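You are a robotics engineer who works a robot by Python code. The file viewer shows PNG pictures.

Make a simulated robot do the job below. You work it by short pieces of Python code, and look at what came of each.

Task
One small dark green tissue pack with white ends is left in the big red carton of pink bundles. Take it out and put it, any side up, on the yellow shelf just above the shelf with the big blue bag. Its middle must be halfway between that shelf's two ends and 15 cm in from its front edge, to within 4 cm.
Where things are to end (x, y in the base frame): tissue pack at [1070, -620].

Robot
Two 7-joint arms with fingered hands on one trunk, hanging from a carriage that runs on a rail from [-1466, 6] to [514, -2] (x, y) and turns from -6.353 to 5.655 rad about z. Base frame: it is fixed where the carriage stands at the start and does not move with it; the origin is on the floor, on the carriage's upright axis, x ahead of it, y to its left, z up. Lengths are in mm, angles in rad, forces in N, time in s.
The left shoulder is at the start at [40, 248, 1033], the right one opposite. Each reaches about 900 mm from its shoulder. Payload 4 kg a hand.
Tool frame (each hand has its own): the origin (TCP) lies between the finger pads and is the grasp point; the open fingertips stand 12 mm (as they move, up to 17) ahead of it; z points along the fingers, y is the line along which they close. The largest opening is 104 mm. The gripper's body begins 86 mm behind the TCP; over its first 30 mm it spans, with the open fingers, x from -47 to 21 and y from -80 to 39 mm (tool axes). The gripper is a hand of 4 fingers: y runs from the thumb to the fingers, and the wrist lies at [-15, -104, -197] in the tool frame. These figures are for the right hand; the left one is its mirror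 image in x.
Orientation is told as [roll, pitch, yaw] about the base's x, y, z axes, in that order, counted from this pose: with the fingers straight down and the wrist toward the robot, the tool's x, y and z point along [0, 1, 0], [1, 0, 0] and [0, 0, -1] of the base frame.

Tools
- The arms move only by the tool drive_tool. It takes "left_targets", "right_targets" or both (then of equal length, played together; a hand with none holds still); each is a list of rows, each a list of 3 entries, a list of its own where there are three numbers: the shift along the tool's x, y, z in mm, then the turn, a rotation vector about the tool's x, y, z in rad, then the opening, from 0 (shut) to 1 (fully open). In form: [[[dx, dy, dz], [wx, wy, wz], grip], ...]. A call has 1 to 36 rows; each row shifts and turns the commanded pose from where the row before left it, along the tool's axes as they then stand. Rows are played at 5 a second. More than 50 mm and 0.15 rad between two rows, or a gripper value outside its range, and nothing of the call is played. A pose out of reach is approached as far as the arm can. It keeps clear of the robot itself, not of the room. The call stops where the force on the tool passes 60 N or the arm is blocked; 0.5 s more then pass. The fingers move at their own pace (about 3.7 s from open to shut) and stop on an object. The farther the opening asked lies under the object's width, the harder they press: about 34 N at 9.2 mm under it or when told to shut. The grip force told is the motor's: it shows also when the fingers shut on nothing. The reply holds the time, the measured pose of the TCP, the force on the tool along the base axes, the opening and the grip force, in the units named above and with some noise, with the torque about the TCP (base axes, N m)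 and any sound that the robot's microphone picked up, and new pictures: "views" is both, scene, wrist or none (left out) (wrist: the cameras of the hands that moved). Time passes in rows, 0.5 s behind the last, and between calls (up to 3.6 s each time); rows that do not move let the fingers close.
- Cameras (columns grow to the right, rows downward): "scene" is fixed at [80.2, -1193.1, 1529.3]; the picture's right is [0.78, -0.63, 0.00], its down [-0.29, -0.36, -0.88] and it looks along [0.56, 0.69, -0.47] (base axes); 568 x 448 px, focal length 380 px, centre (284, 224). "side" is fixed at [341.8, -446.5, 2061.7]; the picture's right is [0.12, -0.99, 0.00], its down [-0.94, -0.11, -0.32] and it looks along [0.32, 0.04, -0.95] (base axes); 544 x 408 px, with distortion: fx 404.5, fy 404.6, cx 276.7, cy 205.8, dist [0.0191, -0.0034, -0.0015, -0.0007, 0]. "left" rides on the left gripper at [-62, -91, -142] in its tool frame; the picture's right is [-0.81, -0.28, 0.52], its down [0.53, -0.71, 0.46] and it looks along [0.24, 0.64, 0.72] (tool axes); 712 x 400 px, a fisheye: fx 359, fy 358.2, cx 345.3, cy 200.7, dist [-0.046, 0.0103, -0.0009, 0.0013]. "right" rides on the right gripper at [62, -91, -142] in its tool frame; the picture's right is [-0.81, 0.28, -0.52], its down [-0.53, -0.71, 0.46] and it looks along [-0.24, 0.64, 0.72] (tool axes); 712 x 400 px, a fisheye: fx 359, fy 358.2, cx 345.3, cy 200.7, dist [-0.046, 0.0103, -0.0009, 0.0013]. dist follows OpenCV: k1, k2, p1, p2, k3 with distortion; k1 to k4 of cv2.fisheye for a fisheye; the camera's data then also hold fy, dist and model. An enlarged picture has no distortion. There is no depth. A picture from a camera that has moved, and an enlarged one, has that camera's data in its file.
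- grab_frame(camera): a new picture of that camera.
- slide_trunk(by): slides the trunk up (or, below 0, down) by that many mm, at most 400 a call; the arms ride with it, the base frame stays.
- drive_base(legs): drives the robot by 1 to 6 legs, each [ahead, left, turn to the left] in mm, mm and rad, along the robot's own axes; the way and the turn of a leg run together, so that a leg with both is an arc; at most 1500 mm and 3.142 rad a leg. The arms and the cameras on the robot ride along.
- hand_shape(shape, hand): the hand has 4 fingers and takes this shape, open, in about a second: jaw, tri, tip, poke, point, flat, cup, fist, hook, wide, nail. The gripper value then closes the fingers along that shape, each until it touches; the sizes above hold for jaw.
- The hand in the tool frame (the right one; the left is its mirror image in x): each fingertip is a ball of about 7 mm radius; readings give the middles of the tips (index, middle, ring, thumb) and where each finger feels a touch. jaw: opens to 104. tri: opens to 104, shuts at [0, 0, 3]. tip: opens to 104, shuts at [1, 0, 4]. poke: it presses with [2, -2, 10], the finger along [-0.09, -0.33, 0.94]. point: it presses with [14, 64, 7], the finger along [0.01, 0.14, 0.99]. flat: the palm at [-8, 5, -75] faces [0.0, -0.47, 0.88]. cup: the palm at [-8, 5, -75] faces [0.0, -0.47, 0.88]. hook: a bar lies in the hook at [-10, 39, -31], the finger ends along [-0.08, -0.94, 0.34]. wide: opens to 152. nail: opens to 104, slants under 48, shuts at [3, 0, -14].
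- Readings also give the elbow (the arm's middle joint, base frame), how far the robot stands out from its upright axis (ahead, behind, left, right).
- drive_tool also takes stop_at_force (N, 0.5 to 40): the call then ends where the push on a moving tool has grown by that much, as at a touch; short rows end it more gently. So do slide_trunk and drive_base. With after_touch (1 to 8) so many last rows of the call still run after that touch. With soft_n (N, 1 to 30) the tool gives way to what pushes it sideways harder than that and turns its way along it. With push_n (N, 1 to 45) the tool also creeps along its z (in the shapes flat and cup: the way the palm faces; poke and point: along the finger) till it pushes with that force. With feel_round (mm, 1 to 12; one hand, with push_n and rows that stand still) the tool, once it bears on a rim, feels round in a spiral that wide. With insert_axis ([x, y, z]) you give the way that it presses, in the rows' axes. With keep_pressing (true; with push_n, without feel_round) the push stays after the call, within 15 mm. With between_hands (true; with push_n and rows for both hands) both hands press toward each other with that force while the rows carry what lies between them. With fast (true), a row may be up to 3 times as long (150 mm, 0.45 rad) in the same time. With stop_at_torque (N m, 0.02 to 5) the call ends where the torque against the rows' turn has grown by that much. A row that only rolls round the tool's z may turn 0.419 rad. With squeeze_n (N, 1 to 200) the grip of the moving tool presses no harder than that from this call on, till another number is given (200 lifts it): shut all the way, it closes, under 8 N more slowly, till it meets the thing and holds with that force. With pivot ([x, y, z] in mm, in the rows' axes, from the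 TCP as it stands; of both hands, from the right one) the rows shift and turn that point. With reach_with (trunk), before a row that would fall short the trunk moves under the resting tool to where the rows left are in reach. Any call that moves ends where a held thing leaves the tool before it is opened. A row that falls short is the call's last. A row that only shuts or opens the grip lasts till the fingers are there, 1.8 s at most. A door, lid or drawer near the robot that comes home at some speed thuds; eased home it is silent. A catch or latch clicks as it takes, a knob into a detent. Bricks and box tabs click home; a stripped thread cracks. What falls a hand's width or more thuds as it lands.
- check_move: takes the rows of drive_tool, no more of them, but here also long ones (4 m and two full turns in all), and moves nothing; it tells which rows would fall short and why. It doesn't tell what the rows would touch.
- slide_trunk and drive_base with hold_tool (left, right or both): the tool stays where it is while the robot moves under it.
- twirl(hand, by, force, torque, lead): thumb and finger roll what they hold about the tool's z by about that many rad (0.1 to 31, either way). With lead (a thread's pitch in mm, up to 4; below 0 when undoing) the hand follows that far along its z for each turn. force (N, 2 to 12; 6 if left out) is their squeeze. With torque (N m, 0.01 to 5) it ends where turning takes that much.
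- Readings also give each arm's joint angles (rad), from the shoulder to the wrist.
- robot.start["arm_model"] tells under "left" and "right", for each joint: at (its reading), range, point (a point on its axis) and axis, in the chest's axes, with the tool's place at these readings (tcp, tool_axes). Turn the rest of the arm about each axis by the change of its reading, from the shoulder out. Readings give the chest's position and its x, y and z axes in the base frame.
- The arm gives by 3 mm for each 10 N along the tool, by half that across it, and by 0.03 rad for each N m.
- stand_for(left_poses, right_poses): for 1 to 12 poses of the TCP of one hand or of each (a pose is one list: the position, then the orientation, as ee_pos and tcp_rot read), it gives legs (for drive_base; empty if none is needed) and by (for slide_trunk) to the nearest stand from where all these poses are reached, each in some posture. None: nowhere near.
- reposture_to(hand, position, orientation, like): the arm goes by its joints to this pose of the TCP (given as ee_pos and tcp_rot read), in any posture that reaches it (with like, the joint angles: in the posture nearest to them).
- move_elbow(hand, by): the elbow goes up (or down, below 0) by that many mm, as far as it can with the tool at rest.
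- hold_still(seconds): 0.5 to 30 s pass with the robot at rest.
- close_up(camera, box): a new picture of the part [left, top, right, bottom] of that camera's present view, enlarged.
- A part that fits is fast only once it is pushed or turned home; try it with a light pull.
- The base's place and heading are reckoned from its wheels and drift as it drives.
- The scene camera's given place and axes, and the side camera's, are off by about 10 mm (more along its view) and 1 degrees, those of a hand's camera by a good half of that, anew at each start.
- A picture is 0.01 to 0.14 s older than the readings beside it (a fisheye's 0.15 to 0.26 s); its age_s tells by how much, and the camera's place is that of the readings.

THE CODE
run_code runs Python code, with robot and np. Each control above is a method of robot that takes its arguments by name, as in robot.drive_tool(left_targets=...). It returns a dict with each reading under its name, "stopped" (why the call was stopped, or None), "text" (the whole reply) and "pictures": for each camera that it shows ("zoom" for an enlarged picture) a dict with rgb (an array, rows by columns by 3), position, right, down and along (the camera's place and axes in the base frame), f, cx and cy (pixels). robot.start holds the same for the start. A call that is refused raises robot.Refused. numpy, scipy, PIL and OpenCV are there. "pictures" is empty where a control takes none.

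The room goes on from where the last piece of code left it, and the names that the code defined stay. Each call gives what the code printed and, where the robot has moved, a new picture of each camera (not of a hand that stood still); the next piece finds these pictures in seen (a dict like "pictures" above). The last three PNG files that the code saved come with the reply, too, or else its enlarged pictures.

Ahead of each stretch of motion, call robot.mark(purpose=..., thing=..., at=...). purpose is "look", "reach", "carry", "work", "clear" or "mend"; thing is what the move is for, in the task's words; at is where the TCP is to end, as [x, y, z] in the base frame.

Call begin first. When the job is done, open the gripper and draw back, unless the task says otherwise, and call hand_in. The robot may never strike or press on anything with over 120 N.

Request:
begin()

```text
The code runs in /workdir/runs/start0.
time_s: 0.0
left_ee_pos: [382.7, -68.8, 593.9]
left_tcp_rot: [0.0, 0.0, -0.002]
left_contact_force: [0.4, 0.4, 0.2]
left_torque: [0.02, 0.03, 0.0]
left_opening: 103.4
left_finger_force: 0.2
left_shape: jaw
left_fingertips: [[-6.4, 58.4, 3.0], [10.7, 59.5, 4.2], [27.6, 60.1, 0.2], [0.2, -59.1, 1.5]]
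left_joint angles: [0.298, 0.147, -1.141, 1.857, -0.255, -1.58, 1.129]
left_elbow: [146.6, 269.4, 726.2]
right_ee_pos: [281.5, -415.0, 523.6]
right_tcp_rot: [-0.001, 0.0, 0.0]
right_contact_force: [-1.0, -0.1, 1.2]
right_torque: [0.03, 0.02, 0.01]
right_opening: 103.7
right_finger_force: 0.1
right_shape: jaw
right_fingertips: [[6.0, 58.8, 3.8], [-11.0, 59.3, 4.1], [-27.8, 59.3, 0.0], [-0.2, -59.4, 1.8]]
right_joint angles: [-0.976, 0.749, 0.267, 2.117, 0.45, -0.553, 0.368]
right_elbow: [-135.1, -475.2, 880.6]
trunk travel left (down, up): [-155.0, 608.0]
robot x, y, heading: [-0.3, -2.6, 0.001]
stands out: [459.0, 213.0, 337.0, 551.0]
chest position: [-1.0, -0.5, 1032.0]
chest axes: [[1.0, 0.0, 0.0], [0.0, 1.0, 0.0], [0.0, 0.0, 1.0]]
at 0 s; pictures: scene, right, left, side
```

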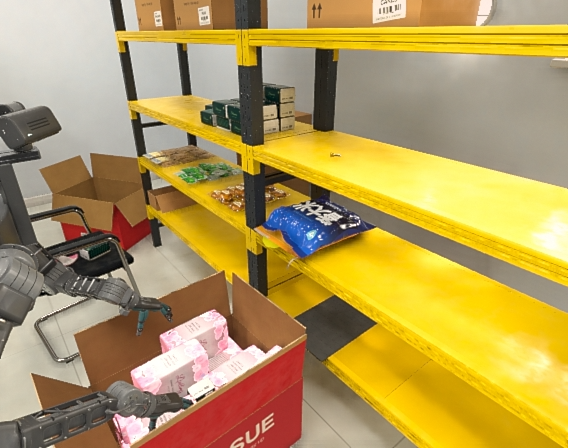

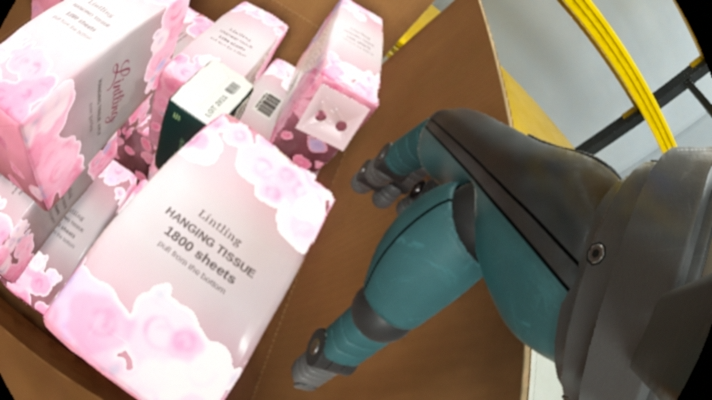

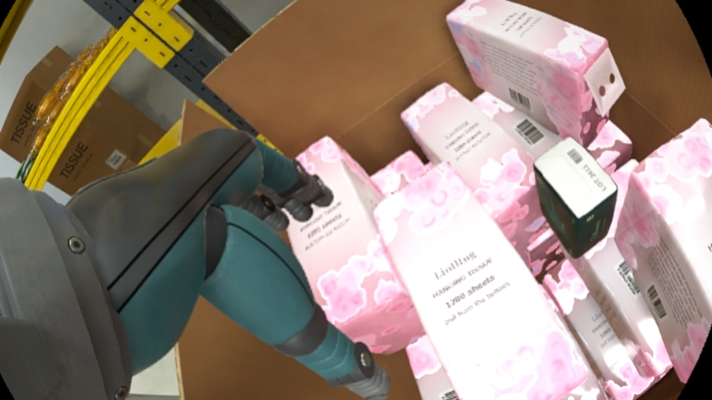

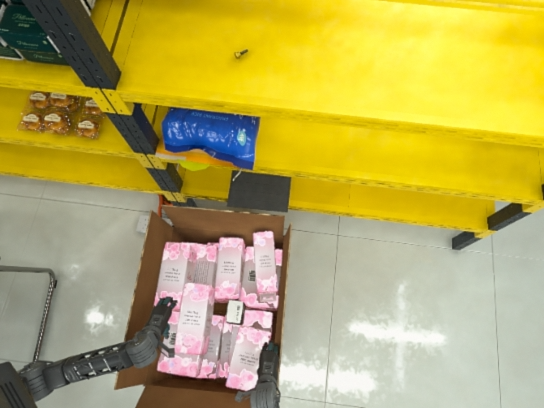

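```python
import pickle
from PIL import Image
S=robot.start
print(S.keys())
for k,v in S['pictures'].items():
    print(k,{a:b for a,b in v.items() if a!='rgb'})
print(S['arm_model'])
z1=robot.close_up(camera='side',box=[200,280,280,340])
z2=robot.close_up(camera='scene',box=[160,355,240,418])
z3=robot.close_up(camera='left',box=[490,120,670,280])
for z in (z1,z2,z3):
    print(z['text']); print({a:b for a,b in z['pictures']['zoom'].items() if a!='rgb'}, z['pictures']['zoom']['rgb'].shape)
```

```text
dict_keys(['stopped', 'text', 'time_s', 'left_ee_pos', 'left_tcp_rot', 'left_contact_force', 'left_torque', 'left_opening', 'left_finger_force', 'left_shape', 'left_fingertips', 'left_joint angles', 'left_elbow', 'right_ee_pos', 'right_tcp_rot', 'right_contact_force', 'right_torque', 'right_opening', 'right_finger_force', 'right_shape', 'right_fingertips', 'right_joint angles', 'right_elbow', 'trunk travel left (down, up)', 'robot x, y, heading', 'stands out', 'chest position', 'chest axes', 'pictures', 'arm_model'])
scene {'position': array([   80.2, -1193.1,  1529.3]), 'right': array([ 0.7779, -0.6283,  0.    ]), 'down': array([-0.2936, -0.3635, -0.8841]), 'along': array([ 0.5555,  0.6878, -0.4673]), 'f': 379.9, 'cx': 284.0, 'cy': 224.0, 'age_s': 0.098}
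right {'position': array([ 190.4, -352.1,  666. ]), 'right': array([ 0.2759, -0.8101,  0.5172]), 'down': array([-0.7128, -0.5335, -0.4553]), 'along': array([ 0.6448, -0.2431, -0.7247]), 'f': 359.0, 'cx': 345.3, 'cy': 200.7, 'fy': 358.2, 'dist': array([-0.046 ,  0.0103, -0.0009,  0.0013]), 'model': 'fisheye', 'age_s': 0.183}
left {'position': array([ 292.4, -131.1,  736.2]), 'right': array([-0.2751, -0.8106, -0.517 ]), 'down': array([-0.7137,  0.5325, -0.455 ]), 'along': array([ 0.6441,  0.2439, -0.725 ]), 'f': 359.0, 'cx': 345.3, 'cy': 200.7, 'fy': 358.2, 'dist': array([-0.046 ,  0.0103, -0.0009,  0.0013]), 'model': 'fisheye', 'age_s': 0.217}
side {'position': array([ 341.8, -446.5, 2061.7]), 'right': array([ 0.1206, -0.9927,  0.    ]), 'down': array([-0.9395, -0.1141, -0.3231]), 'along': array([ 0.3208,  0.039 , -0.9464]), 'f': 404.5, 'cx': 276.7, 'cy': 205.8, 'fy': 404.6, 'dist': array([ 0.0191, -0.0034, -0.0015, -0.0007,  0.    ]), 'model': 'radial', 'age_s': 0.111}
{'left': {'at': [0.2988, 0.14696, -1.14214, 1.8579, -0.25482, -1.57865, 1.12993], 'range': [[-1.15192, 2.96706], [-0.40143, 2.56563], [-2.56563, 2.56563], [0.03491, 2.51327], [-2.86234, 2.86234], [-2.00713, 2.00713], [-3.00197, 3.00197]], 'point': [[40.0, 176.5, 0.0], [40.0, 248.3, 0.0], [68.3, 262.5, -92.0], [147.9, 268.1, -306.9], [198.1, 162.9, -305.3], [278.4, -53.3, -242.4], [311.5, -53.3, -286.3]], 'axis': [[0.0, -1.0, 0.0], [0.9557, 0.0, 0.2943], [-0.2911, -0.1464, 0.9454], [-0.8513, -0.4112, -0.3258], [-0.3361, 0.9044, -0.2629], [-0.7223, -0.4267, -0.5442], [-0.6017, -0.0001, 0.7987]], 'slides': [False, False, False, False, False, False, False], 'tcp': [382.8, -68.3, -439.7], 'tool_axes': [[0.0, 1.0, 0.0002], [1.0, 0.0, -0.0002], [-0.0002, 0.0002, -1.0]]}, 'right': {'at': [-0.97651, 0.7491, 0.26616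, 2.11778, 0.45082, -0.55379, 0.36739], 'range': [[-1.15192, 2.96706], [-0.40143, 2.56563], [-2.56563, 2.56563], [0.03491, 2.51327], [-2.86234, 2.86234], [-2.00713, 2.00713], [-3.00197, 3.00197]], 'point': [[40.0, -176.5, 0.0], [40.0, -248.3, 0.0], [-19.1, -314.6, -39.9], [-135.7, -475.2, -154.5], [-39.0, -474.8, -219.7], [177.1, -429.5, -311.4], [210.2, -429.5, -355.3]], 'axis': [[0.0, -1.0, 0.0], [-0.56, 0.0, 0.8285], [-0.6067, -0.681, -0.4101], [0.397, -0.7065, 0.5859], [0.9038, 0.1896, -0.3838], [0.2876, -0.933, 0.2163], [0.6019, 0.0004, -0.7986]], 'slides': [False, False, False, False, False, False, False], 'tcp': [281.5, -414.4, -508.6], 'tool_axes': [[-0.0008, 1.0, -0.0001], [1.0, 0.0008, 0.0001], [0.0001, -0.0001, -1.0]]}}
6.81 times; it has an f, cx and cy of its own
{'position': array([ 341.8, -446.5, 2061.7]), 'right': array([ 0.1206, -0.9927,  0.    ]), 'down': array([-0.9395, -0.1141, -0.3231]), 'along': array([ 0.3208,  0.039 , -0.9464]), 'f': 2754.9, 'cx': 521.3, 'cy': -504.3, 'age_s': 0.111} (410, 544, 3)
7.10 times; it has an f, cx and cy of its own
{'position': array([   80.2, -1193.1,  1529.3]), 'right': array([ 0.7779, -0.6283,  0.    ]), 'down': array([-0.2936, -0.3635, -0.8841]), 'along': array([ 0.5555,  0.6878, -0.4673]), 'f': 2697.4, 'cx': 880.4, 'cy': -929.8, 'age_s': 0.098} (448, 568, 3)
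2.05 times; it has an f, cx and cy of its own
{'position': array([ 292.4, -131.1,  736.2]), 'right': array([-0.2751, -0.8106, -0.517 ]), 'down': array([-0.7137,  0.5325, -0.455 ]), 'along': array([ 0.6441,  0.2439, -0.725 ]), 'f': 734.4, 'cx': -315.8, 'cy': 358.2, 'age_s': 0.217} (712, 712, 3)
at 0 s; pictures: 002_zoom.png, 003_zoom.png, 004_zoom.png
```

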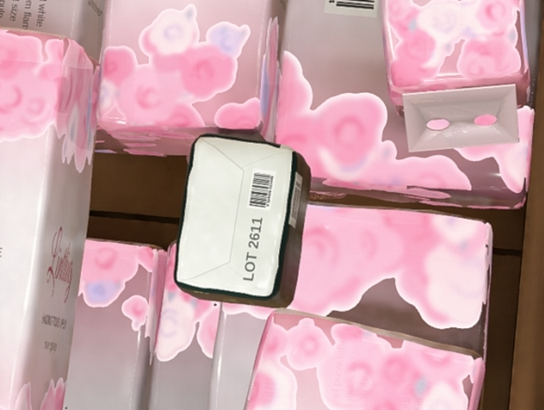

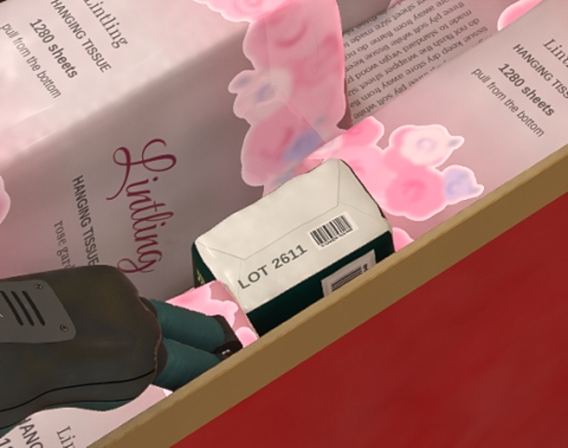

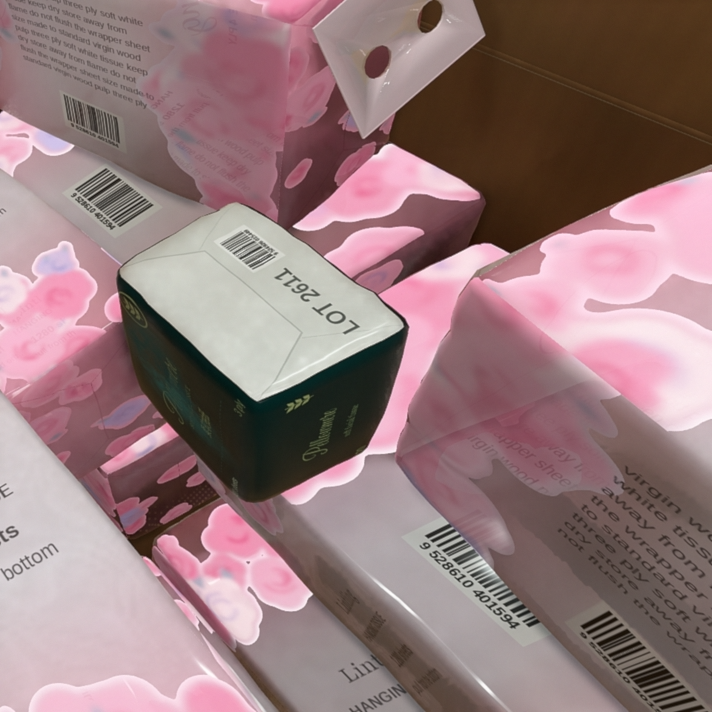

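```python
z4=robot.close_up(camera='right',box=[130,30,290,190])
Z={'side':z1['pictures']['zoom'],'scene':z2['pictures']['zoom'],'left':z3['pictures']['zoom'],'right':z4['pictures']['zoom']}
print({a:b for a,b in Z['right'].items() if a!='rgb'})
import cv2
def ray(c,u,v):
    f=c['f']; fy=c.get('fy',f)
    K=np.array([[f,0,c['cx']],[0,fy,c['cy']],[0,0,1.]])
    p=np.array([[[u,v]]],float)
    m=c.get('model')
    if m=='fisheye': q=cv2.fisheye.undistortPoints(p,K,np.array(c['dist'],float))[0,0]
    elif m=='radial': q=cv2.undistortPoints(p,K,np.array(c['dist'],float))[0,0]
    else: q=[(u-c['cx'])/f,(v-c['cy'])/fy]
    d=q[0]*np.array(c['right'])+q[1]*np.array(c['down'])+np.array(c['along'])
    return np.array(c['position'],float),d/np.linalg.norm(d)
def proj(c,P):
    P=np.atleast_2d(np.array(P,float))-c['position']
    X=np.stack([P@c['right'],P@c['down'],P@c['along']],1)
    f=c['f']; fy=c.get('fy',f)
    K=np.array([[f,0,c['cx']],[0,fy,c['cy']],[0,0,1.]])
    m=c.get('model')
    if m=='fisheye': return cv2.fisheye.projectPoints(X[None],np.zeros(3),np.zeros(3),K,np.array(c['dist'],float))[0][0]
    return cv2.projectPoints(X,np.zeros(3),np.zeros(3),K,np.array(c['dist'],float) if m=='radial' else None)[0][:,0]
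def tri(*rays):
    A=np.zeros((3,3));b=np.zeros(3)
    for o,d in rays:
        M=np.eye(3)-np.outer(d,d);A+=M;b+=M@o
    P=np.linalg.solve(A,b)
    return P.round(1),[round(float(np.linalg.norm(np.cross(P-o,d))),1) for o,d in rays]
def onz(c,u,v,z):
    o,d=ray(c,u,v); return (o+d*(z-o[2])/d[2]).round(1)
```

```text
{'position': array([ 190.4, -352.1,  666. ]), 'right': array([ 0.2759, -0.8101,  0.5172]), 'down': array([-0.7128, -0.5335, -0.4553]), 'along': array([ 0.6448, -0.2431, -0.7247]), 'f': 1135.0, 'cx': 888.3, 'cy': 725.8, 'age_s': 0.183}
at 0 s; pictures: 005_zoom.png
```

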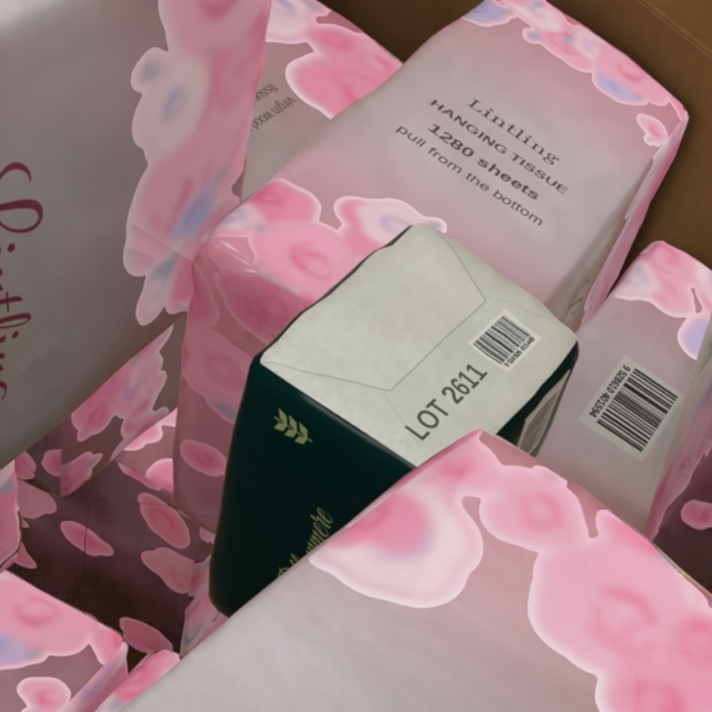

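```python
C={'pp':dict(side=(194,137),scene=(338,158),left=(118,271),right=(418,222)),
'pm':dict(side=(295,149),scene=(392,227),left=(236,203),right=(579,338)),
'mm':dict(side=(275,298),scene=(246,315),left=(407,325)),
'mp':dict(side=(175,285),scene=(193,240),left=(255,402),right=(258,360)),
'bar':dict(side=(261,189),scene=(332,231),left=(248,250),right=(505,341)),
'foldA':dict(side=(229,259),left=(302,333),right=(392,390)),
'botmp':dict(left=(250,503),right=(218,612)),
'bigNear corner':dict(side=(274,313),left=(474,278),right=(480,430)),
}
for k,v in C.items():
    print(k,tri(*[ray(Z[c],*p) for c,p in v.items()]), '| hands:',tri(*[ray(Z[c],*p) for c,p in v.items() if c in('left','right')]) if 'right' in v else '', '| fixed', tri(*[ray(Z[c],*p) for c,p in v.items() if c in('side','scene')]) if 'scene' in v else '')
a=robot.close_up(camera='side',box=[110,190,330,408])
b=robot.close_up(camera='scene',box=[60,250,320,448])
Zs2=a['pictures']['zoom'];Zc2=b['pictures']['zoom']
```

```text
pp (array([ 487.7, -239.2,  386.7]), [6.8, 25.4, 6.8, 16.9]) | hands: (array([ 487.7, -234.3,  404.2]), [2.8, 2.8]) | fixed (array([ 488.7, -225.5,  334.6]), [1.6, 1.6])
pm (array([ 488.1, -297.5,  386. ]), [4.6, 23.0, 6.7, 16.2]) | hands: (array([ 489.5, -291.2,  401. ]), [3.4, 3.4]) | fixed (array([ 487.5, -288.5,  342.3]), [2.5, 2.5])
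mm (array([ 403.3, -300.2,  370. ]), [7.7, 10.3, 11.4]) | hands:  | fixed (array([ 401.3, -290.4,  345.9]), [0.6, 0.6])
mp (array([ 405. , -240.1,  384.1]), [6.8, 22.0, 5.6, 17.0]) | hands: (array([ 407.3, -235.6,  402. ]), [2.9, 2.9]) | fixed (array([ 401.7, -229.3,  341.3]), [0.5, 0.5])
bar (array([ 462.6, -282.5,  389.2]), [5.8, 23.6, 6.4, 16.4]) | hands: (array([ 464.3, -276.9,  405. ]), [3.2, 3.2]) | fixed (array([ 461.6, -271.6,  343.1]), [2.4, 2.4])
foldA (array([ 419.5, -265.6,  407.3]), [1.8, 3.2, 3.4]) | hands: (array([ 421.5, -265.1,  405.4]), [3.1, 3.1]) | fixed 
botmp (array([ 405.3, -237. ,  278.1]), [3.2, 3.2]) | hands: (array([ 405.3, -237. ,  278.1]), [3.2, 3.2]) | fixed 
bigNear corner (array([ 393.4, -298.3,  442.5]), [3.5, 3.4, 2.8]) | hands: (array([ 396.8, -297.8,  439.9]), [2.1, 2.1]) | fixed
at 0 s; pictures: 006_zoom.png, 007_zoom.png
```

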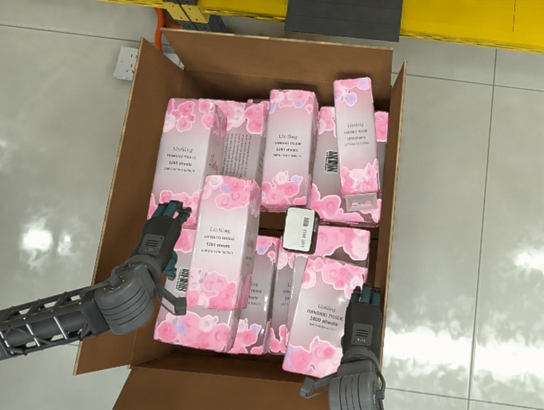

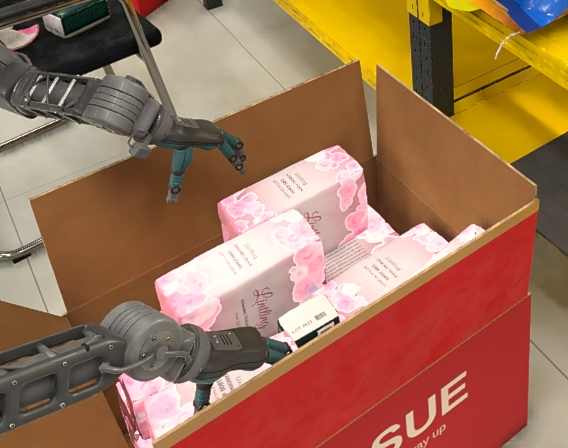

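```python
def cu(cam,box):
    return robot.close_up(camera=cam,box=box)['pictures']['zoom']
A1=cu('side',[80,20,280,170])
A2=cu('scene',[220,100,360,210])
A3=cu('scene',[110,280,190,343])
```

```text
at 0 s; pictures: 008_zoom.png, 009_zoom.png, 010_zoom.png
```

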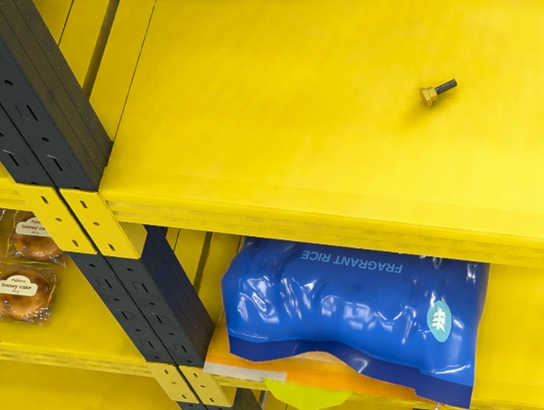

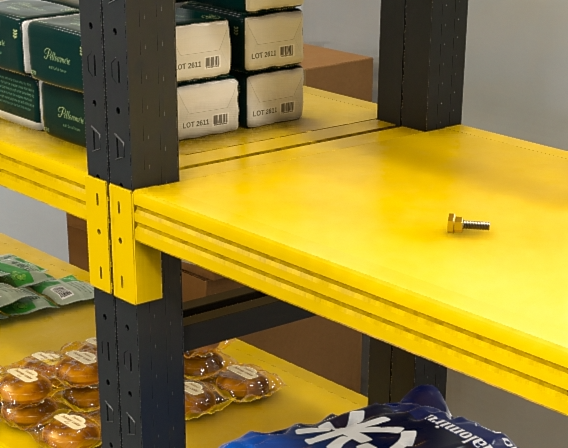

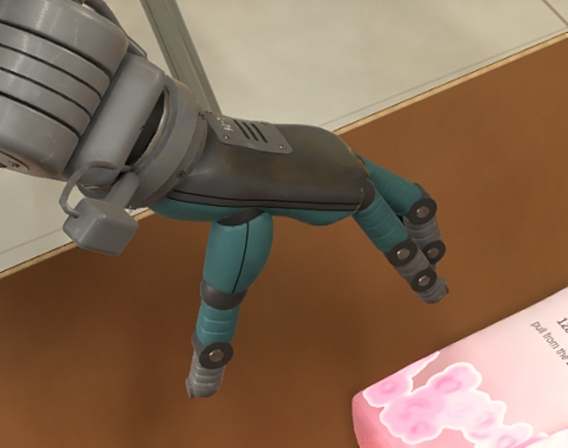

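```python
A4=cu('side',[120,285,220,360])
A5=cu('side',[140,180,310,300])
A6=cu('scene',[205,255,315,345])
```

```text
at 0 s; pictures: 011_zoom.png, 012_zoom.png, 013_zoom.png
```

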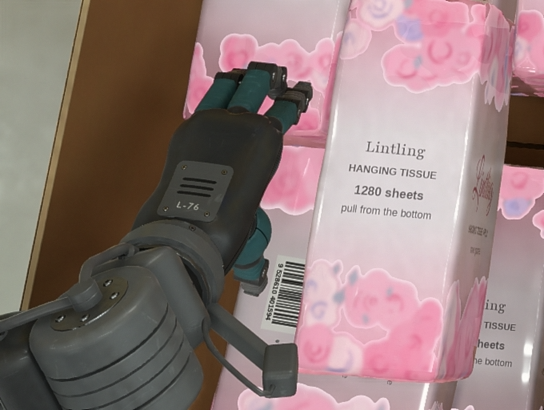

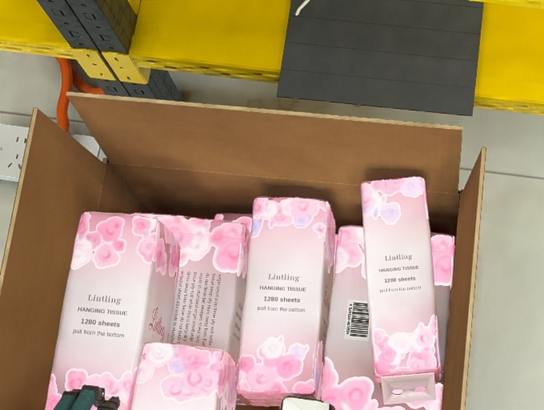

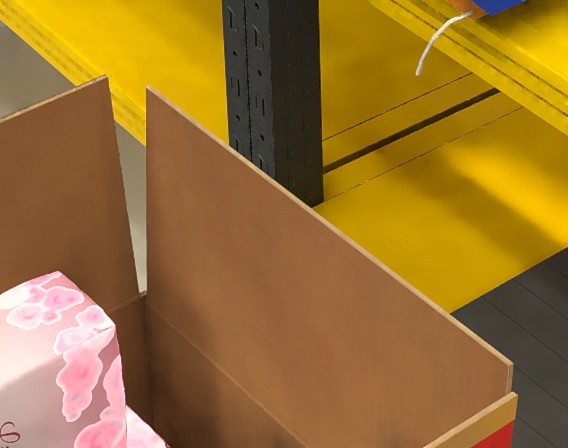

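```python
from scipy.optimize import least_squares
from scipy.spatial.transform import Rotation as Ro
P0=S['pictures']
obs=[] # name, cam, pic, uv, sigma(px in that pic)
for k,v in C.items():
    for c,p in v.items(): obs.append((k,c,Z[c],p,2 if k in('bar','foldA') else 4))
def add(k,*a):
    for c,pic,p,s in a: obs.append((k,c,pic,p,s))
add('screwhead',('side',A1,(428,96),2),('scene',A2,(454,223),2))
add('screwtip',('side',A1,(456,82),2),('scene',A2,(490,226),2))
add('brTR',('side',A1,(98,192),2),('scene',A2,(133,191),2))
add('brBR',('side',A1,(139,258),2),('scene',A2,(136,304),2))
add('brBL',('side',A1,(62,250),3),('scene',A2,(90,285),3))
add('flapL',('side',A5,(35,108),2),('scene',A6,(106,76),3),('left',P0['left'],(186,100),2))
add('flapFL',('side',A5,(68,93),2),('scene',A6,(148,87),3),('left',P0['left'],(204,81),2))
add('flapFR',('side',A5,(461,127),2),('scene',A6,(511,364),3))
add('flapR',('side',A5,(484,148),2),('scene',A6,(516,394),3))
add('Lthumb',('scene',A3,(203,383),4),('side',A4,(254,286),5))
add('Lindex',('scene',A3,(433,291),4))
known={'Lthumb':np.array([323.6,-68.6,592.4]),'Lindex':np.array([441.1,-75.2,590.9])}
cams=['scene','side','left','right']
def corr(pic,x):
    c=dict(pic); M=np.stack([pic['right'],pic['down'],pic['along']],1)
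    M2=M@Ro.from_rotvec(x[3:]).as_matrix()
    c['position']=pic['position']+M@x[:3]; c['right'],c['down'],c['along']=M2.T
    return c
def BA():
    names=sorted({o[0] for o in obs}-set(known))
    X0=np.concatenate([np.zeros(24)]+[tri(*[ray(o[2],*o[3]) for o in obs if o[0]==n])[0] for n in names])
    def res(X):
        r=[]
        for i,c in enumerate(cams):
            s=np.array([7,7,14,.012,.012,.012]) if i<2 else np.array([4,4,6,.007,.007,.007])
            r+=list(X[6*i:6*i+6]/s)
        for k,c,pic,p,s in obs:
            P=known[k] if k in known else X[24+3*names.index(k):27+3*names.index(k)]
            i=cams.index(c)
            r+=list((proj(corr(pic,X[6*i:6*i+6]),P)[0]-p)/s)
        return np.array(r)
    sol=least_squares(res,X0,x_scale='jac')
    cov=np.linalg.inv(sol.jac.T@sol.jac); sd=np.sqrt(np.diag(cov))
    print('cost',sol.cost,len(sol.fun)-len(X0))
    CX={c:sol.x[6*i:6*i+6] for i,c in enumerate(cams)}
    for c in cams: print(c,CX[c].round(4))
    for j,n in enumerate(names): print(n,sol.x[24+3*j:27+3*j].round(1),sd[24+3*j:27+3*j].round(1))
    return CX
np.set_printoptions(suppress=True,linewidth=160)
CX=BA()
B1=cu('side',[384,100,544,260])
B2=cu('scene',[220,0,360,110])
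B3=cu('scene',[368,120,568,280])
```

```text
cost 8.59724892123262 49
scene [ 0.9625 -7.4338 -2.3343  0.0227 -0.0025  0.0023]
side [-0.942  -0.4944 12.1844  0.0005 -0.0024 -0.0027]
left [-0.7761 -2.4572 -2.8259  0.006  -0.0018  0.003 ]
right [-1.548  -0.7686 -1.883  -0.0002 -0.0027 -0.0003]
bar [ 462.2 -276.1  409.6] [2.5 2.5 3.7]
bigNear corner [ 394.9 -296.8  444. ] [2.4 2.4 3.9]
botmp [ 404.4 -236.3  282.5] [3.1 3.  6.8]
brBL [ 923.2  141.3 1014.1] [6.4 7.4 6.8]
brBR [ 922.9   55.7 1016. ] [5.5 5.9 5.6]
brTR [ 925.    56.3 1132.6] [5.7 6.  5.8]
flapFL [791.2  57.8 585.3] [4.4 4.6 4.9]
flapFR [ 806.2 -413.9  585.5] [4.8 4.3 5.6]
flapL [766.8  90.2 590.8] [4.3 4.7 4.8]
flapR [ 782.7 -444.2  592.1] [4.7 4.2 5.5]
foldA [ 420.5 -264.4  409.3] [2.4 2.5 3.9]
mm [ 405.1 -291.6  406.7] [2.5 2.6 4.2]
mp [ 405.4 -235.1  406.8] [2.4 2.7 4.1]
pm [ 487.5 -290.4  405.6] [2.9 2.6 4. ]
pp [ 486.9 -233.6  407.2] [2.8 2.7 4.1]
screwhead [1067.8 -246.3 1141.9] [6.4 5.5 6.2]
screwtip [1088.6 -271.2 1141. ] [6.6 5.6 6.3]
at 0 s; pictures: 014_zoom.png, 015_zoom.png, 016_zoom.png
```

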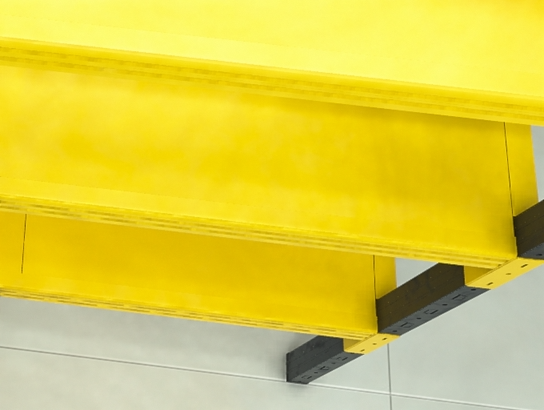

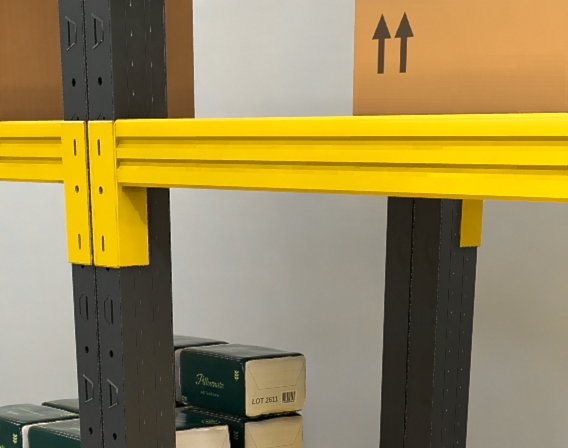

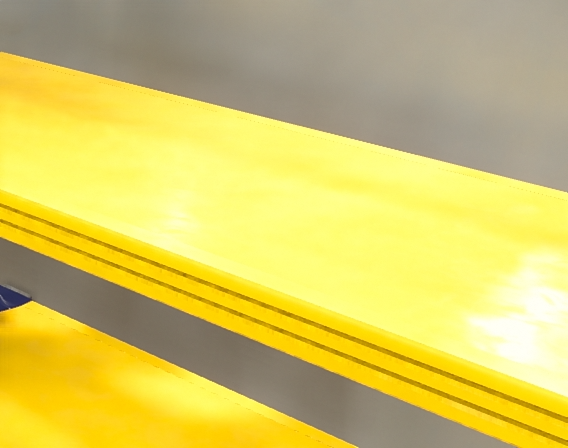

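```python
def K(pic,c): return corr(pic,CX[c])
def onx(c,u,v,x):
    o,d=ray(c,u,v); return (o+d*(x-o[0])/d[0]).round(1)
print('upper shelf top',onx(K(B2,'scene'),114,120,923),'beam bottom',onx(K(B2,'scene'),120,186,923),onx(K(B2,'scene'),566,201,923))
print('front edge',onz(K(B3,'scene'),2,192,1133),onz(K(B3,'scene'),566,400,1133),onz(K(B1,'side'),2,40,1133),onz(K(B1,'side'),542,97,1133))
print('back edge',onz(K(B3,'scene'),2,53,1133),onz(K(B3,'scene'),566,192,1133))
print('right post inner',onx(K(B1,'side'),518,257,923),onx(K(B1,'side'),378,333,923),onx(K(B1,'side'),287,380,923))
# bundles
sd=K(Zs2,'side'); sc=K(Zc2,'scene'); L=K(P0['left'],'left'); R=K(P0['right'],'right')
print('tall bundle far right',tri(ray(sd,251,181),ray(sc,322,236),ray(L,446,162)))
print('tall bundle far left',tri(ray(sd,204,176),ray(sc,296,208),ray(L,375,208)))
print('tall bundle near right',tri(ray(sd,237,309),ray(sc,178,313)))
print('tall bundle near left',tri(ray(sd,187,303),ray(sc,155,281)))
print('far mid bundle near left',tri(ray(K(Z['side'],'side'),104,122),ray(K(Z['right'],'right'),203,240)))
print('far mid bundle far right',tri(ray(K(A5,'side'),329,202),ray(K(Z['right'],'right'),688,112),ray(L,446,83)))
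print('right bundle near left',tri(ray(K(A5,'side'),375,372),ray(R,310,72),ray(L,580,77)))
print('right bundle near right',tri(ray(K(A5,'side'),437,370),ray(R,379,103),ray(L,607,41)))
print('bigNear far right',tri(ray(sd,367,268),ray(R,335,195),ray(L,706,120)))
print('bigNear near left',tri(ray(sd,284,368),ray(R,44,320)))
print('left flap near top',tri(ray(sd,76,367),ray(sc,31,199)))
print('right flap', onz(sd,384,300,590))
```

```text
upper shelf top [ 923.    52.2 1551.5] beam bottom [ 923.    47.  1499.9] [ 923.  -463.8 1500.1]
front edge [ 917.9 -533.5 1133. ] [  911.9 -1047.6  1133. ] [ 921.7 -539.1 1133. ] [  923.  -1073.8  1133. ]
back edge [1372.9 -148.5 1133. ] [1369.4 -903.6 1133. ]
right post inner [  923.  -1290.8   736.9] [  923.  -1290.8   354.3] [  923.  -1283.6    -4.9]
tall bundle far right (array([ 530.5, -152.2,  440.9]), [3.0, 4.6, 1.7])
tall bundle far left (array([528.9, -57.4, 440.9]), [5.7, 3.5, 3.1])
tall bundle near right (array([ 275.2, -172.1,  459.9]), [2.0, 2.0])
tall bundle near left (array([272.6, -68.3, 442.6]), [2.6, 2.6])
far mid bundle near left (array([ 494.3, -165.9,  338.6]), [1.8, 1.8])
far mid bundle far right (array([ 756.7, -241.4,  334.8]), [2.0, 2.3, 1.7])
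right bundle near left (array([ 524.9, -339.9,  438.6]), [4.8, 7.3, 4.1])
right bundle near right (array([ 539.8, -417.8,  445.1]), [1.2, 1.2, 1.5])
bigNear far right (array([ 383. , -414.5,  446.9]), [2.3, 1.9, 2.7])
bigNear near left (array([ 181.7, -279.9,  446.5]), [0.6, 0.6])
left flap near top (array([149.9,  68.3, 594.4]), [3.9, 3.9])
right flap [ 330.7 -455.7  590. ]
at 0 s; pictures: none, as the robot has not moved
```

```python
def ony(c,u,v,y):
    o,d=ray(c,u,v); return (o+d*(y-o[1])/d[1]).round(1)
a3=K(A3,'scene'); T=np.array([382.7,-68.8,593.9])
for n,p,y in [('idx tip',(433,291),-75),('idx dip',(424,280),-84),('idx pip',(403,253),-84),('idx base',(368,208),-75),('th tip',(203,383),-69),('th ip',(216,354),-79),('th mcp',(224,293),-69),('th base',(238,222),-69)]:
    P=ony(a3,*p,y)-T; print(n,'tool y,z',round(P[0]),round(-P[2]))
R0=np.array([[0,1,0],[1,0,0],[0,0,-1.]]).T
def Rof(rpy): return Ro.from_euler('xyz',rpy).as_matrix()@R0
def rpy(R): return Ro.from_matrix(R@R0.T).as_euler('xyz')
def rows_from(p,R,poses):
    rows=[]
    for p2,R2,g in poses:
        rows.append([list(map(float,R.T@(np.array(p2,float)-p))),list(map(float,Ro.from_matrix(R.T@R2).as_rotvec())),float(g)])
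        p=np.array(p2,float);R=R2
    return rows
def Rz(d): return Ro.from_euler('z',d,degrees=True).as_matrix()
def Ry(d): return Ro.from_euler('y',d,degrees=True).as_matrix()
def Rx(d): return Ro.from_euler('x',d,degrees=True).as_matrix()
p0=np.array(S['right_ee_pos']);Rr0=Rof(S['right_tcp_rot'])
for name,Rg,pg in [('yaw0',R0,[446,-255,378]),('yaw0 tilt',Rx(-12)@R0,[446,-255,378]),('yaw-90',Rz(-90)@R0,[458,-263,372]),('yaw-90 t8',Ry(8)@Rz(-90)@R0,[458,-263,372]),('yaw+90',Rz(90)@R0,[440,-263,372])]:
    pg=np.array(pg,float)
    r=robot.check_move(right_targets=rows_from(p0,Rr0,[(pg+[0,0,130],Rg,1),(pg,Rg,1)]))
    print(name,r['text'])
print(r.keys())
D1=cu('scene',[0,225,180,367])
D2=cu('side',[225,330,305,408])
D3=cu('scene',[0,80,200,280])
```

```text
idx tip tool y,z 59 4
idx dip tool y,z 53 -13
idx pip tool y,z 44 -35
idx base tool y,z 34 -63
th tip tool y,z -59 2
th ip tool y,z -52 -20
th mcp tool y,z -40 -45
th base tool y,z -27 -82
yaw0 every row is in reach
right fingertips at the last pose, as now bent (base frame): [[504.0, -248.0, 376.0], [505.0, -265.0, 375.0], [505.0, -282.0, 379.0], [387.0, -254.0, 377.0]]
yaw0 tilt every row is in reach
right fingertips at the last pose, as now bent (base frame): [[504.0, -249.0, 374.0], [505.0, -266.0, 377.0], [505.0, -282.0, 384.0], [387.0, -255.0, 377.0]]
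yaw-90 every row is in reach
right fingertips at the last pose, as now bent (base frame): [[464.0, -320.0, 370.0], [447.0, -321.0, 369.0], [430.0, -321.0, 373.0], [458.0, -203.0, 371.0]]
yaw-90 t8 every row is in reach
right fingertips at the last pose, as now bent (base frame): [[463.0, -320.0, 369.0], [447.0, -321.0, 370.0], [430.0, -321.0, 376.0], [458.0, -203.0, 371.0]]
yaw+90 every row is in reach
right fingertips at the last pose, as now bent (base frame): [[434.0, -204.0, 370.0], [451.0, -203.0, 369.0], [468.0, -203.0, 373.0], [440.0, -321.0, 371.0]]
dict_keys(['stopped', 'text', 'every row is in reach', 'right fingertips at the last pose, as now bent (base frame)', 'pictures'])
at 0 s; pictures: scene, side, 022_zoom.png, 023_zoom.png, 024_zoom.png
```

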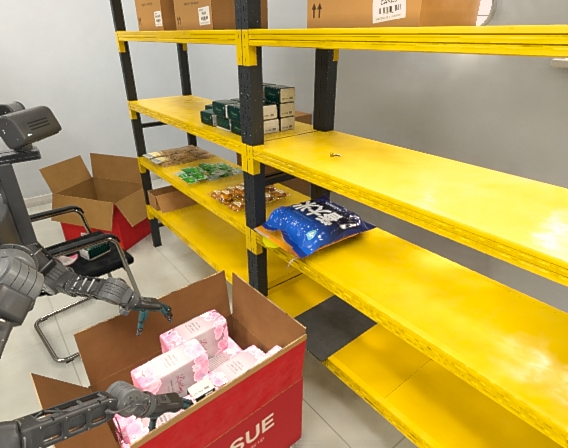

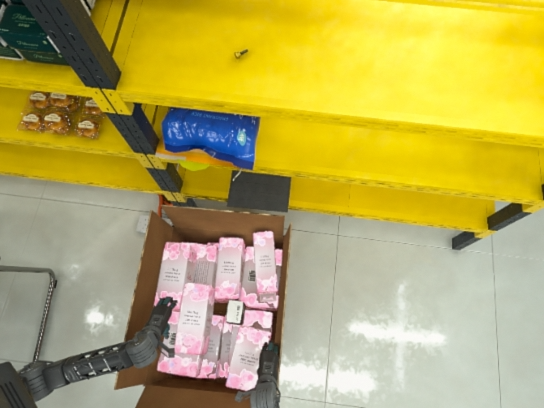

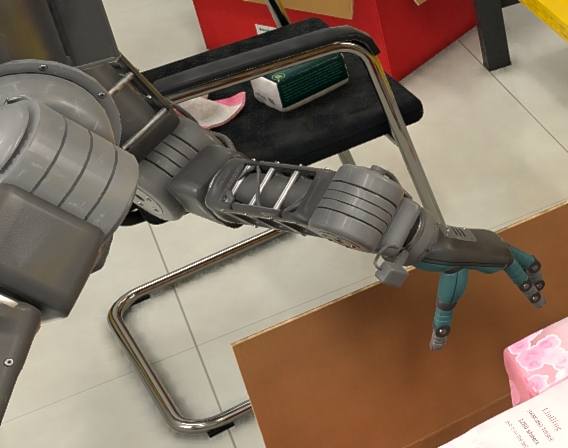

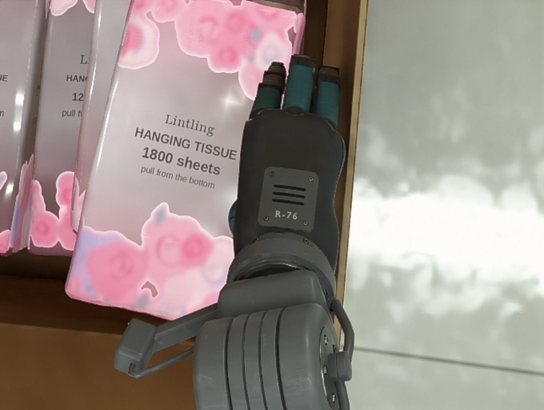

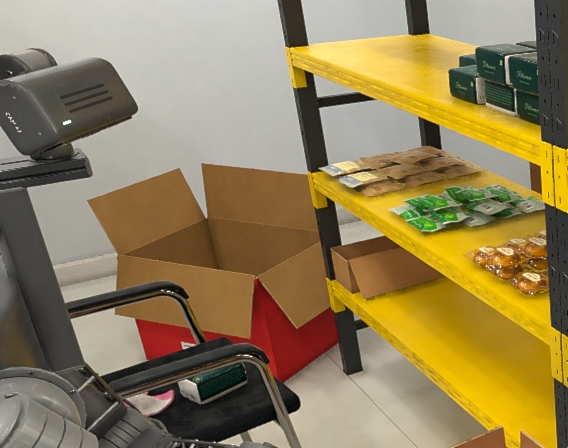

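```python
AM=S['arm_model']
def fk(side,q,chest=np.array([-1,-.5,1032.]),CA=np.eye(3)):
    m=AM[side];R=np.eye(3);t=np.zeros(3);pts=[];axs=[]
    for i in range(7):
        p=np.array(m['point'][i]);a=np.array(m['axis'][i]);a=a/np.linalg.norm(a)
        pts.append(R@p+t);axs.append(R@a)
        Ri=Ro.from_rotvec(a*(q[i]-m['at'][i])).as_matrix()
        t=t+R@(p-Ri@p);R=R@Ri
    tcp=R@np.array(m['tcp'])+t;Rt=R@np.array(m['tool_axes']).T
    return CA@tcp+chest,CA@Rt,np.array(pts)@CA.T+chest,np.array(axs)@CA.T
def ik(side,p,Rt,q0,chest=np.array([-1,-.5,1032.]),CA=np.eye(3),w=3):
    rg=np.array(AM[side]['range'])
    def f(q):
        a,b,_,_=fk(side,q,chest,CA)
        return np.r_[a-p,300*Ro.from_matrix(b.T@Rt).as_rotvec(),w*(q-q0)]
    s=least_squares(f,np.clip(q0,rg[:,0]+.021,rg[:,1]-.021),bounds=(rg[:,0]+.02,rg[:,1]-.02))
    return s.x,np.linalg.norm(s.fun[:6])
q0=np.array(S['right_joint angles'])
print(fk('right',q0))
from scipy.spatial.transform import Slerp
for tilt in (0,8):
    Rg=Ry(tilt)@Rz(-90)@R0; pg=np.array([456,-263,381.])
    q=q0.copy(); sl=Slerp([0,1],Ro.from_matrix([Rr0,Rg]))
    for s in np.linspace(0,1,7)[1:]:
        q,e=ik('right',p0+(pg+[0,0,120]-p0)*s,sl(s).as_matrix(),q)
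    _,_,pts,ax=fk('right',q);print(tilt,'above',q.round(2),round(e,1),'elbow',pts[3].round(),'wrist',pts[5].round(),'ax6',ax[5].round(2))
    q,e=ik('right',pg,Rg,q)
    _,_,pts,ax=fk('right',q);print(tilt,'grasp',q.round(2),round(e,1),'elbow',pts[3].round(),'wrist',pts[5].round(),'ax6',ax[5].round(2))
qg=q.copy()
# wrist size from the side view
d2=K(D2,'side')
for p in [(195,370),(332,370),(352,368),(265,313),(128,350)]: print(p,onz(d2,*p,720))
print('flap',onz(d2,351,200,592),onz(d2,343,380,592))
Rp=Ry(-90)@Rg
print(Rp.round(2),rpy(Rp))
print(robot.stand_for(right_poses=[[1032,-620,1186,*map(float,rpy(Rp))],[800,-620,1240,*map(float,rpy(Rp))]])['text'])
```

```text
(array([ 280.98758462, -415.56330867,  523.57947487]), array([[ 0.00008634,  0.99999916,  0.00152265],
       [ 0.99999981, -0.00008481, -0.00101034],
       [-0.00101013,  0.00152282, -0.99999834]]), array([[  39.        , -177.        , 1032.        ],
       [  39.        , -248.8       , 1032.        ],
       [ -20.08513405, -315.09286888,  992.06614881],
       [-136.62975846, -475.69502614,  877.41285578],
       [ -39.89485827, -475.4303135 ,  812.263957  ],
       [ 176.29377473, -430.39141748,  720.64429313],
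       [ 209.45619721, -430.4606615 ,  676.79148319]]), array([[ 0.        , -1.        ,  0.        ],
       [-0.56041903,  0.        ,  0.82820922],
       [-0.60653871, -0.68091727, -0.4104418 ],
       [ 0.39605772, -0.70639299,  0.58664063],
       [ 0.90412348,  0.18849766, -0.38344408],
       [ 0.28692079, -0.93284265,  0.21790148],
       [ 0.60302192, -0.00085953, -0.79772415]]))
0 above [ 0.06 -0.26  0.01  1.53 -0.9  -1.59  1.56] 0.0 elbow [  89. -166.  721.] wrist [ 441. -159.  698.] ax6 [-0.01 -0.8   0.6 ]
0 grasp [ 0.16 -0.2   0.05  1.07 -0.89 -1.34  1.82] 0.0 elbow [ 120. -185.  723.] wrist [ 441. -159.  578.] ax6 [ 0.25 -0.77  0.58]
8 above [ 0.15 -0.21 -0.02  1.43 -0.85 -1.72  1.51] 0.0 elbow [ 117. -181.  723.] wrist [ 469. -159.  698.] ax6 [ 0.03 -0.8   0.6 ]
8 grasp [ 0.27 -0.17  0.02  0.94 -0.82 -1.45  1.78] 0.1 elbow [ 152. -194.  731.] wrist [ 468. -159.  578.] ax6 [ 0.28 -0.78  0.55]
(195, 370) [ 179.6 -384.9  720. ]
(332, 370) [ 189.2 -461.8  720. ]
(352, 368) [ 191.6 -472.9  720. ]
(265, 313) [ 213.7 -420.3  720. ]
(128, 350) [ 185.1 -345.7  720. ]
flap [ 272.8 -463.3  592. ] [ 169.4 -470.9  592. ]
[[ 0.14  0.    0.99]
 [ 0.   -1.    0.  ]
 [ 0.99  0.   -0.14]] [ 1.43116999 -0.         -1.57079633]
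legs: [[370.0, -1.5, 0.0]]
by: 0.0
at 0 s; pictures: scene, side
```

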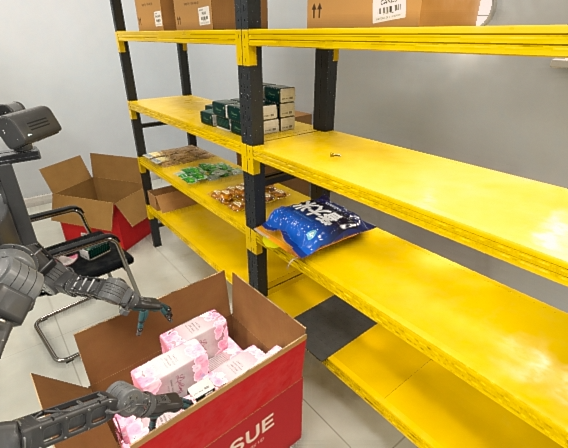

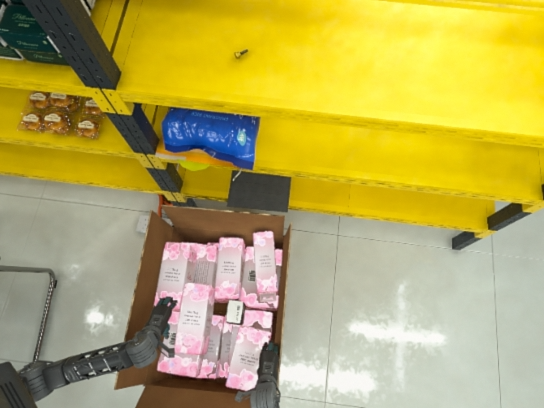

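```python
def ease(n,a=0.25):
    t=np.linspace(0,1,401);v=np.minimum(1,np.minimum(t,1-t)/a);v=np.sin(v*np.pi/2)
    s=np.r_[0,np.cumsum((v[1:]+v[:-1])/2)];s/=s[-1]
    return np.interp(np.arange(1,n+1)/n,t,s)
def bez(P,s):
    P=[np.array(p,float) for p in P]
    while len(P)>1: P=[a+(b-a)*s for a,b in zip(P[:-1],P[1:])]
    return P[0]
def path(P,Ra,Rb,n,g0,g1=None,a=0.25):
    g1=g0 if g1 is None else g1
    sl=Slerp([0,1],Ro.from_matrix([Ra,Rb]))
    return [(bez(P,s),sl(min(s,1)).as_matrix(),g0+(g1-g0)*s) for s in ease(n,a)]
def mx(rows): return max(np.linalg.norm(r[0]) for r in rows).round(1),max(np.linalg.norm(r[1]) for r in rows).round(3)
Rg=Rz(1)@Ry(8)@Rz(-90)@R0
ph=np.array([457,-263,448.])
pr=path([p0,[370,-320,530],[457,-263,520],ph],Rr0,Rg,16,1.0)
pl0=np.array(S['left_ee_pos']);Rl0=Rof(S['left_tcp_rot'])
pl1=np.array([370,65,660.])
pl=path([pl0,[380,-20,645],pl1],Rl0,Rl0,9,1.0);pl+=[pl[-1]]*7
rr=rows_from(p0,Rr0,pr);rl=rows_from(pl0,Rl0,pl)
print(mx(rr),mx(rl))
print(robot.check_move(right_targets=rr,left_targets=rl)['text'])
print('right alone:',robot.check_move(right_targets=rr)['text'])
q=q0.copy()
for p,Rt,g in pr:
    q,e=ik('right',p,Rt,q);_,_,pts,ax=fk('right',q)
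    seg=np.linspace(pts[3],pts[5],30)
    print(p.round(),q.round(2),'elbow',pts[3].round(),'d to left cam if it stayed',np.linalg.norm(seg-P0['left']['position'],axis=1).min().round())
```

```text
(np.float64(26.6), np.float64(0.119)) (np.float64(21.9), np.float64(0.0))
every row is in reach
left fingertips at the last pose, as now bent (base frame): [[428.0, 60.0, 656.0], [429.0, 77.0, 655.0], [430.0, 94.0, 659.0], [311.0, 66.0, 657.0]]
right fingertips at the last pose, as now bent (base frame): [[463.0, -320.0, 445.0], [446.0, -321.0, 446.0], [430.0, -322.0, 452.0], [456.0, -203.0, 446.0]]
right alone: every row is in reach
right fingertips at the last pose, as now bent (base frame): [[463.0, -320.0, 445.0], [446.0, -321.0, 446.0], [430.0, -322.0, 452.0], [456.0, -203.0, 446.0]]
[ 285. -411.  524.] [-0.94  0.72  0.25  2.13  0.42 -0.59  0.39] elbow [-137. -469.  868.] d to left cam if it stayed 313.0
[ 297. -399.  525.] [-0.87  0.65  0.21  2.14  0.33 -0.69  0.43] elbow [-136. -450.  844.] d to left cam if it stayed 290.0
[ 313. -382.  525.] [-0.76  0.55  0.16  2.16  0.2  -0.82  0.51] elbow [-128. -421.  812.] d to left cam if it stayed 258.0
[ 332. -364.  525.] [-0.65  0.44  0.09  2.15  0.05 -0.96  0.58] elbow [-113. -389.  780.] d to left cam if it stayed 221.0
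[ 351. -347.  524.] [-0.54  0.33  0.03  2.13 -0.09 -1.07  0.66] elbow [ -92. -356.  754.] d to left cam if it stayed 186.0
[ 370. -331.  522.] [-0.44  0.24 -0.02  2.08 -0.23 -1.17  0.74] elbow [ -69. -326.  734.] d to left cam if it stayed 154.0
[ 387. -316.  519.] [-0.36  0.16 -0.06  2.02 -0.36 -1.26  0.82] elbow [ -44. -298.  721.] d to left cam if it stayed 129.0
[ 402. -303.  515.] [-0.28  0.08 -0.09  1.95 -0.47 -1.33  0.91] elbow [ -20. -273.  712.] d to left cam if it stayed 109.0
[ 417. -292.  510.] [-0.2   0.02 -0.1   1.86 -0.56 -1.39  1.  ] elbow [   5. -252.  708.] d to left cam if it stayed 93.0
[ 429. -283.  502.] [-0.13 -0.04 -0.11  1.77 -0.64 -1.44  1.1 ] elbow [  29. -234.  707.] d to left cam if it stayed 81.0
[ 440. -275.  494.] [-0.06 -0.08 -0.1   1.67 -0.71 -1.49  1.2 ] elbow [  51. -218.  708.] d to left cam if it stayed 73.0
[ 448. -269.  483.] [ 0.01 -0.13 -0.09  1.56 -0.76 -1.53  1.31] elbow [  73. -206.  711.] d to left cam if it stayed 68.0
[ 453. -265.  471.] [ 0.08 -0.16 -0.06  1.44 -0.8  -1.56  1.42] elbow [  94. -196.  715.] d to left cam if it stayed 66.0
[ 456. -264.  460.] [ 0.13 -0.18 -0.03  1.34 -0.82 -1.59  1.52] elbow [ 110. -191.  719.] d to left cam if it stayed 65.0
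[ 457. -263.  451.] [ 0.16 -0.19 -0.01  1.28 -0.83 -1.6   1.58] elbow [ 121. -188.  723.] d to left cam if it stayed 65.0
[ 457. -263.  448.] [ 0.18 -0.19 -0.01  1.25 -0.83 -1.6   1.61] elbow [ 125. -187.  724.] d to left cam if it stayed 66.0
at 0 s; pictures: scene, side
```

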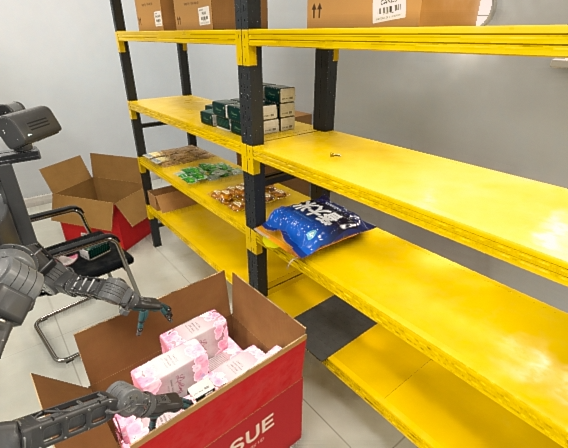

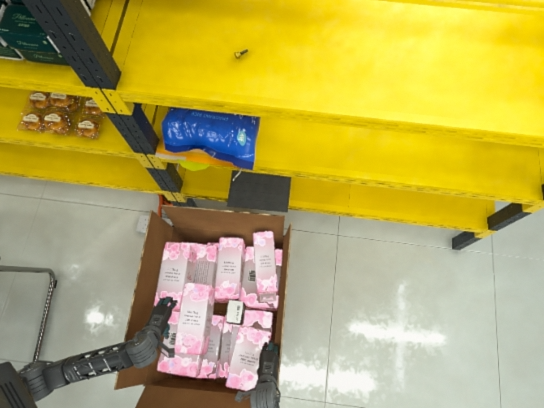

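```python
robot.mark(purpose='reach',thing='dark green tissue pack',at=[457,-263,381])
r=robot.drive_tool(right_targets=rr,left_targets=rl,views='both')
print(r['text'])
cp,cR=ph.copy(),Rg.copy()
H1=r['pictures']
```

```text
time_s: 3.7
left_ee_pos: [369.5, 65.8, 658.3]
left_tcp_rot: [0.0, 0.0, -0.002]
left_contact_force: [-0.7, 0.3, 0.0]
left_torque: [-0.02, 0.02, -0.04]
left_opening: 103.4
left_finger_force: 0.0
left_shape: jaw
left_fingertips: [[-6.4, 58.4, 3.0], [10.7, 59.5, 4.2], [27.6, 60.1, 0.2], [0.2, -59.1, 1.5]]
left_joint angles: [0.222, 0.508, -0.951, 2.306, -0.079, -1.66, 1.03]
left_elbow: [122.2, 382.8, 748.9]
right_ee_pos: [456.8, -261.3, 448.6]
right_tcp_rot: [-0.135, 0.001, -1.552]
right_contact_force: [-0.2, 0.1, -1.2]
right_torque: [-0.01, 0.01, -0.01]
right_opening: 103.7
right_finger_force: 0.1
right_shape: jaw
right_fingertips: [[6.0, 58.8, 3.8], [-11.0, 59.3, 4.1], [-27.8, 59.3, 0.0], [-0.2, -59.4, 1.8]]
right_joint angles: [0.195, 0.012, -0.274, 1.264, -0.534, -1.719, 1.759]
right_elbow: [132.1, -245.3, 721.2]
left joints allow a turn about the tool's z of: [4.538, -0.873]
right joints allow a turn about the tool's z of: [1.396, -4.363]
trunk travel left (down, up): [-155.0, 608.0]
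robot x, y, heading: [-0.3, -2.6, 0.001]
stands out: [556.0, 94.0, 461.0, 338.0]
chest position: [-1.2, -0.5, 1031.8]
chest axes: [[1.0, 0.0, -0.0002], [0.0, 1.0, 0.0], [0.0002, 0.0, 1.0]]
at 4 s; pictures: scene, right, left, side
```

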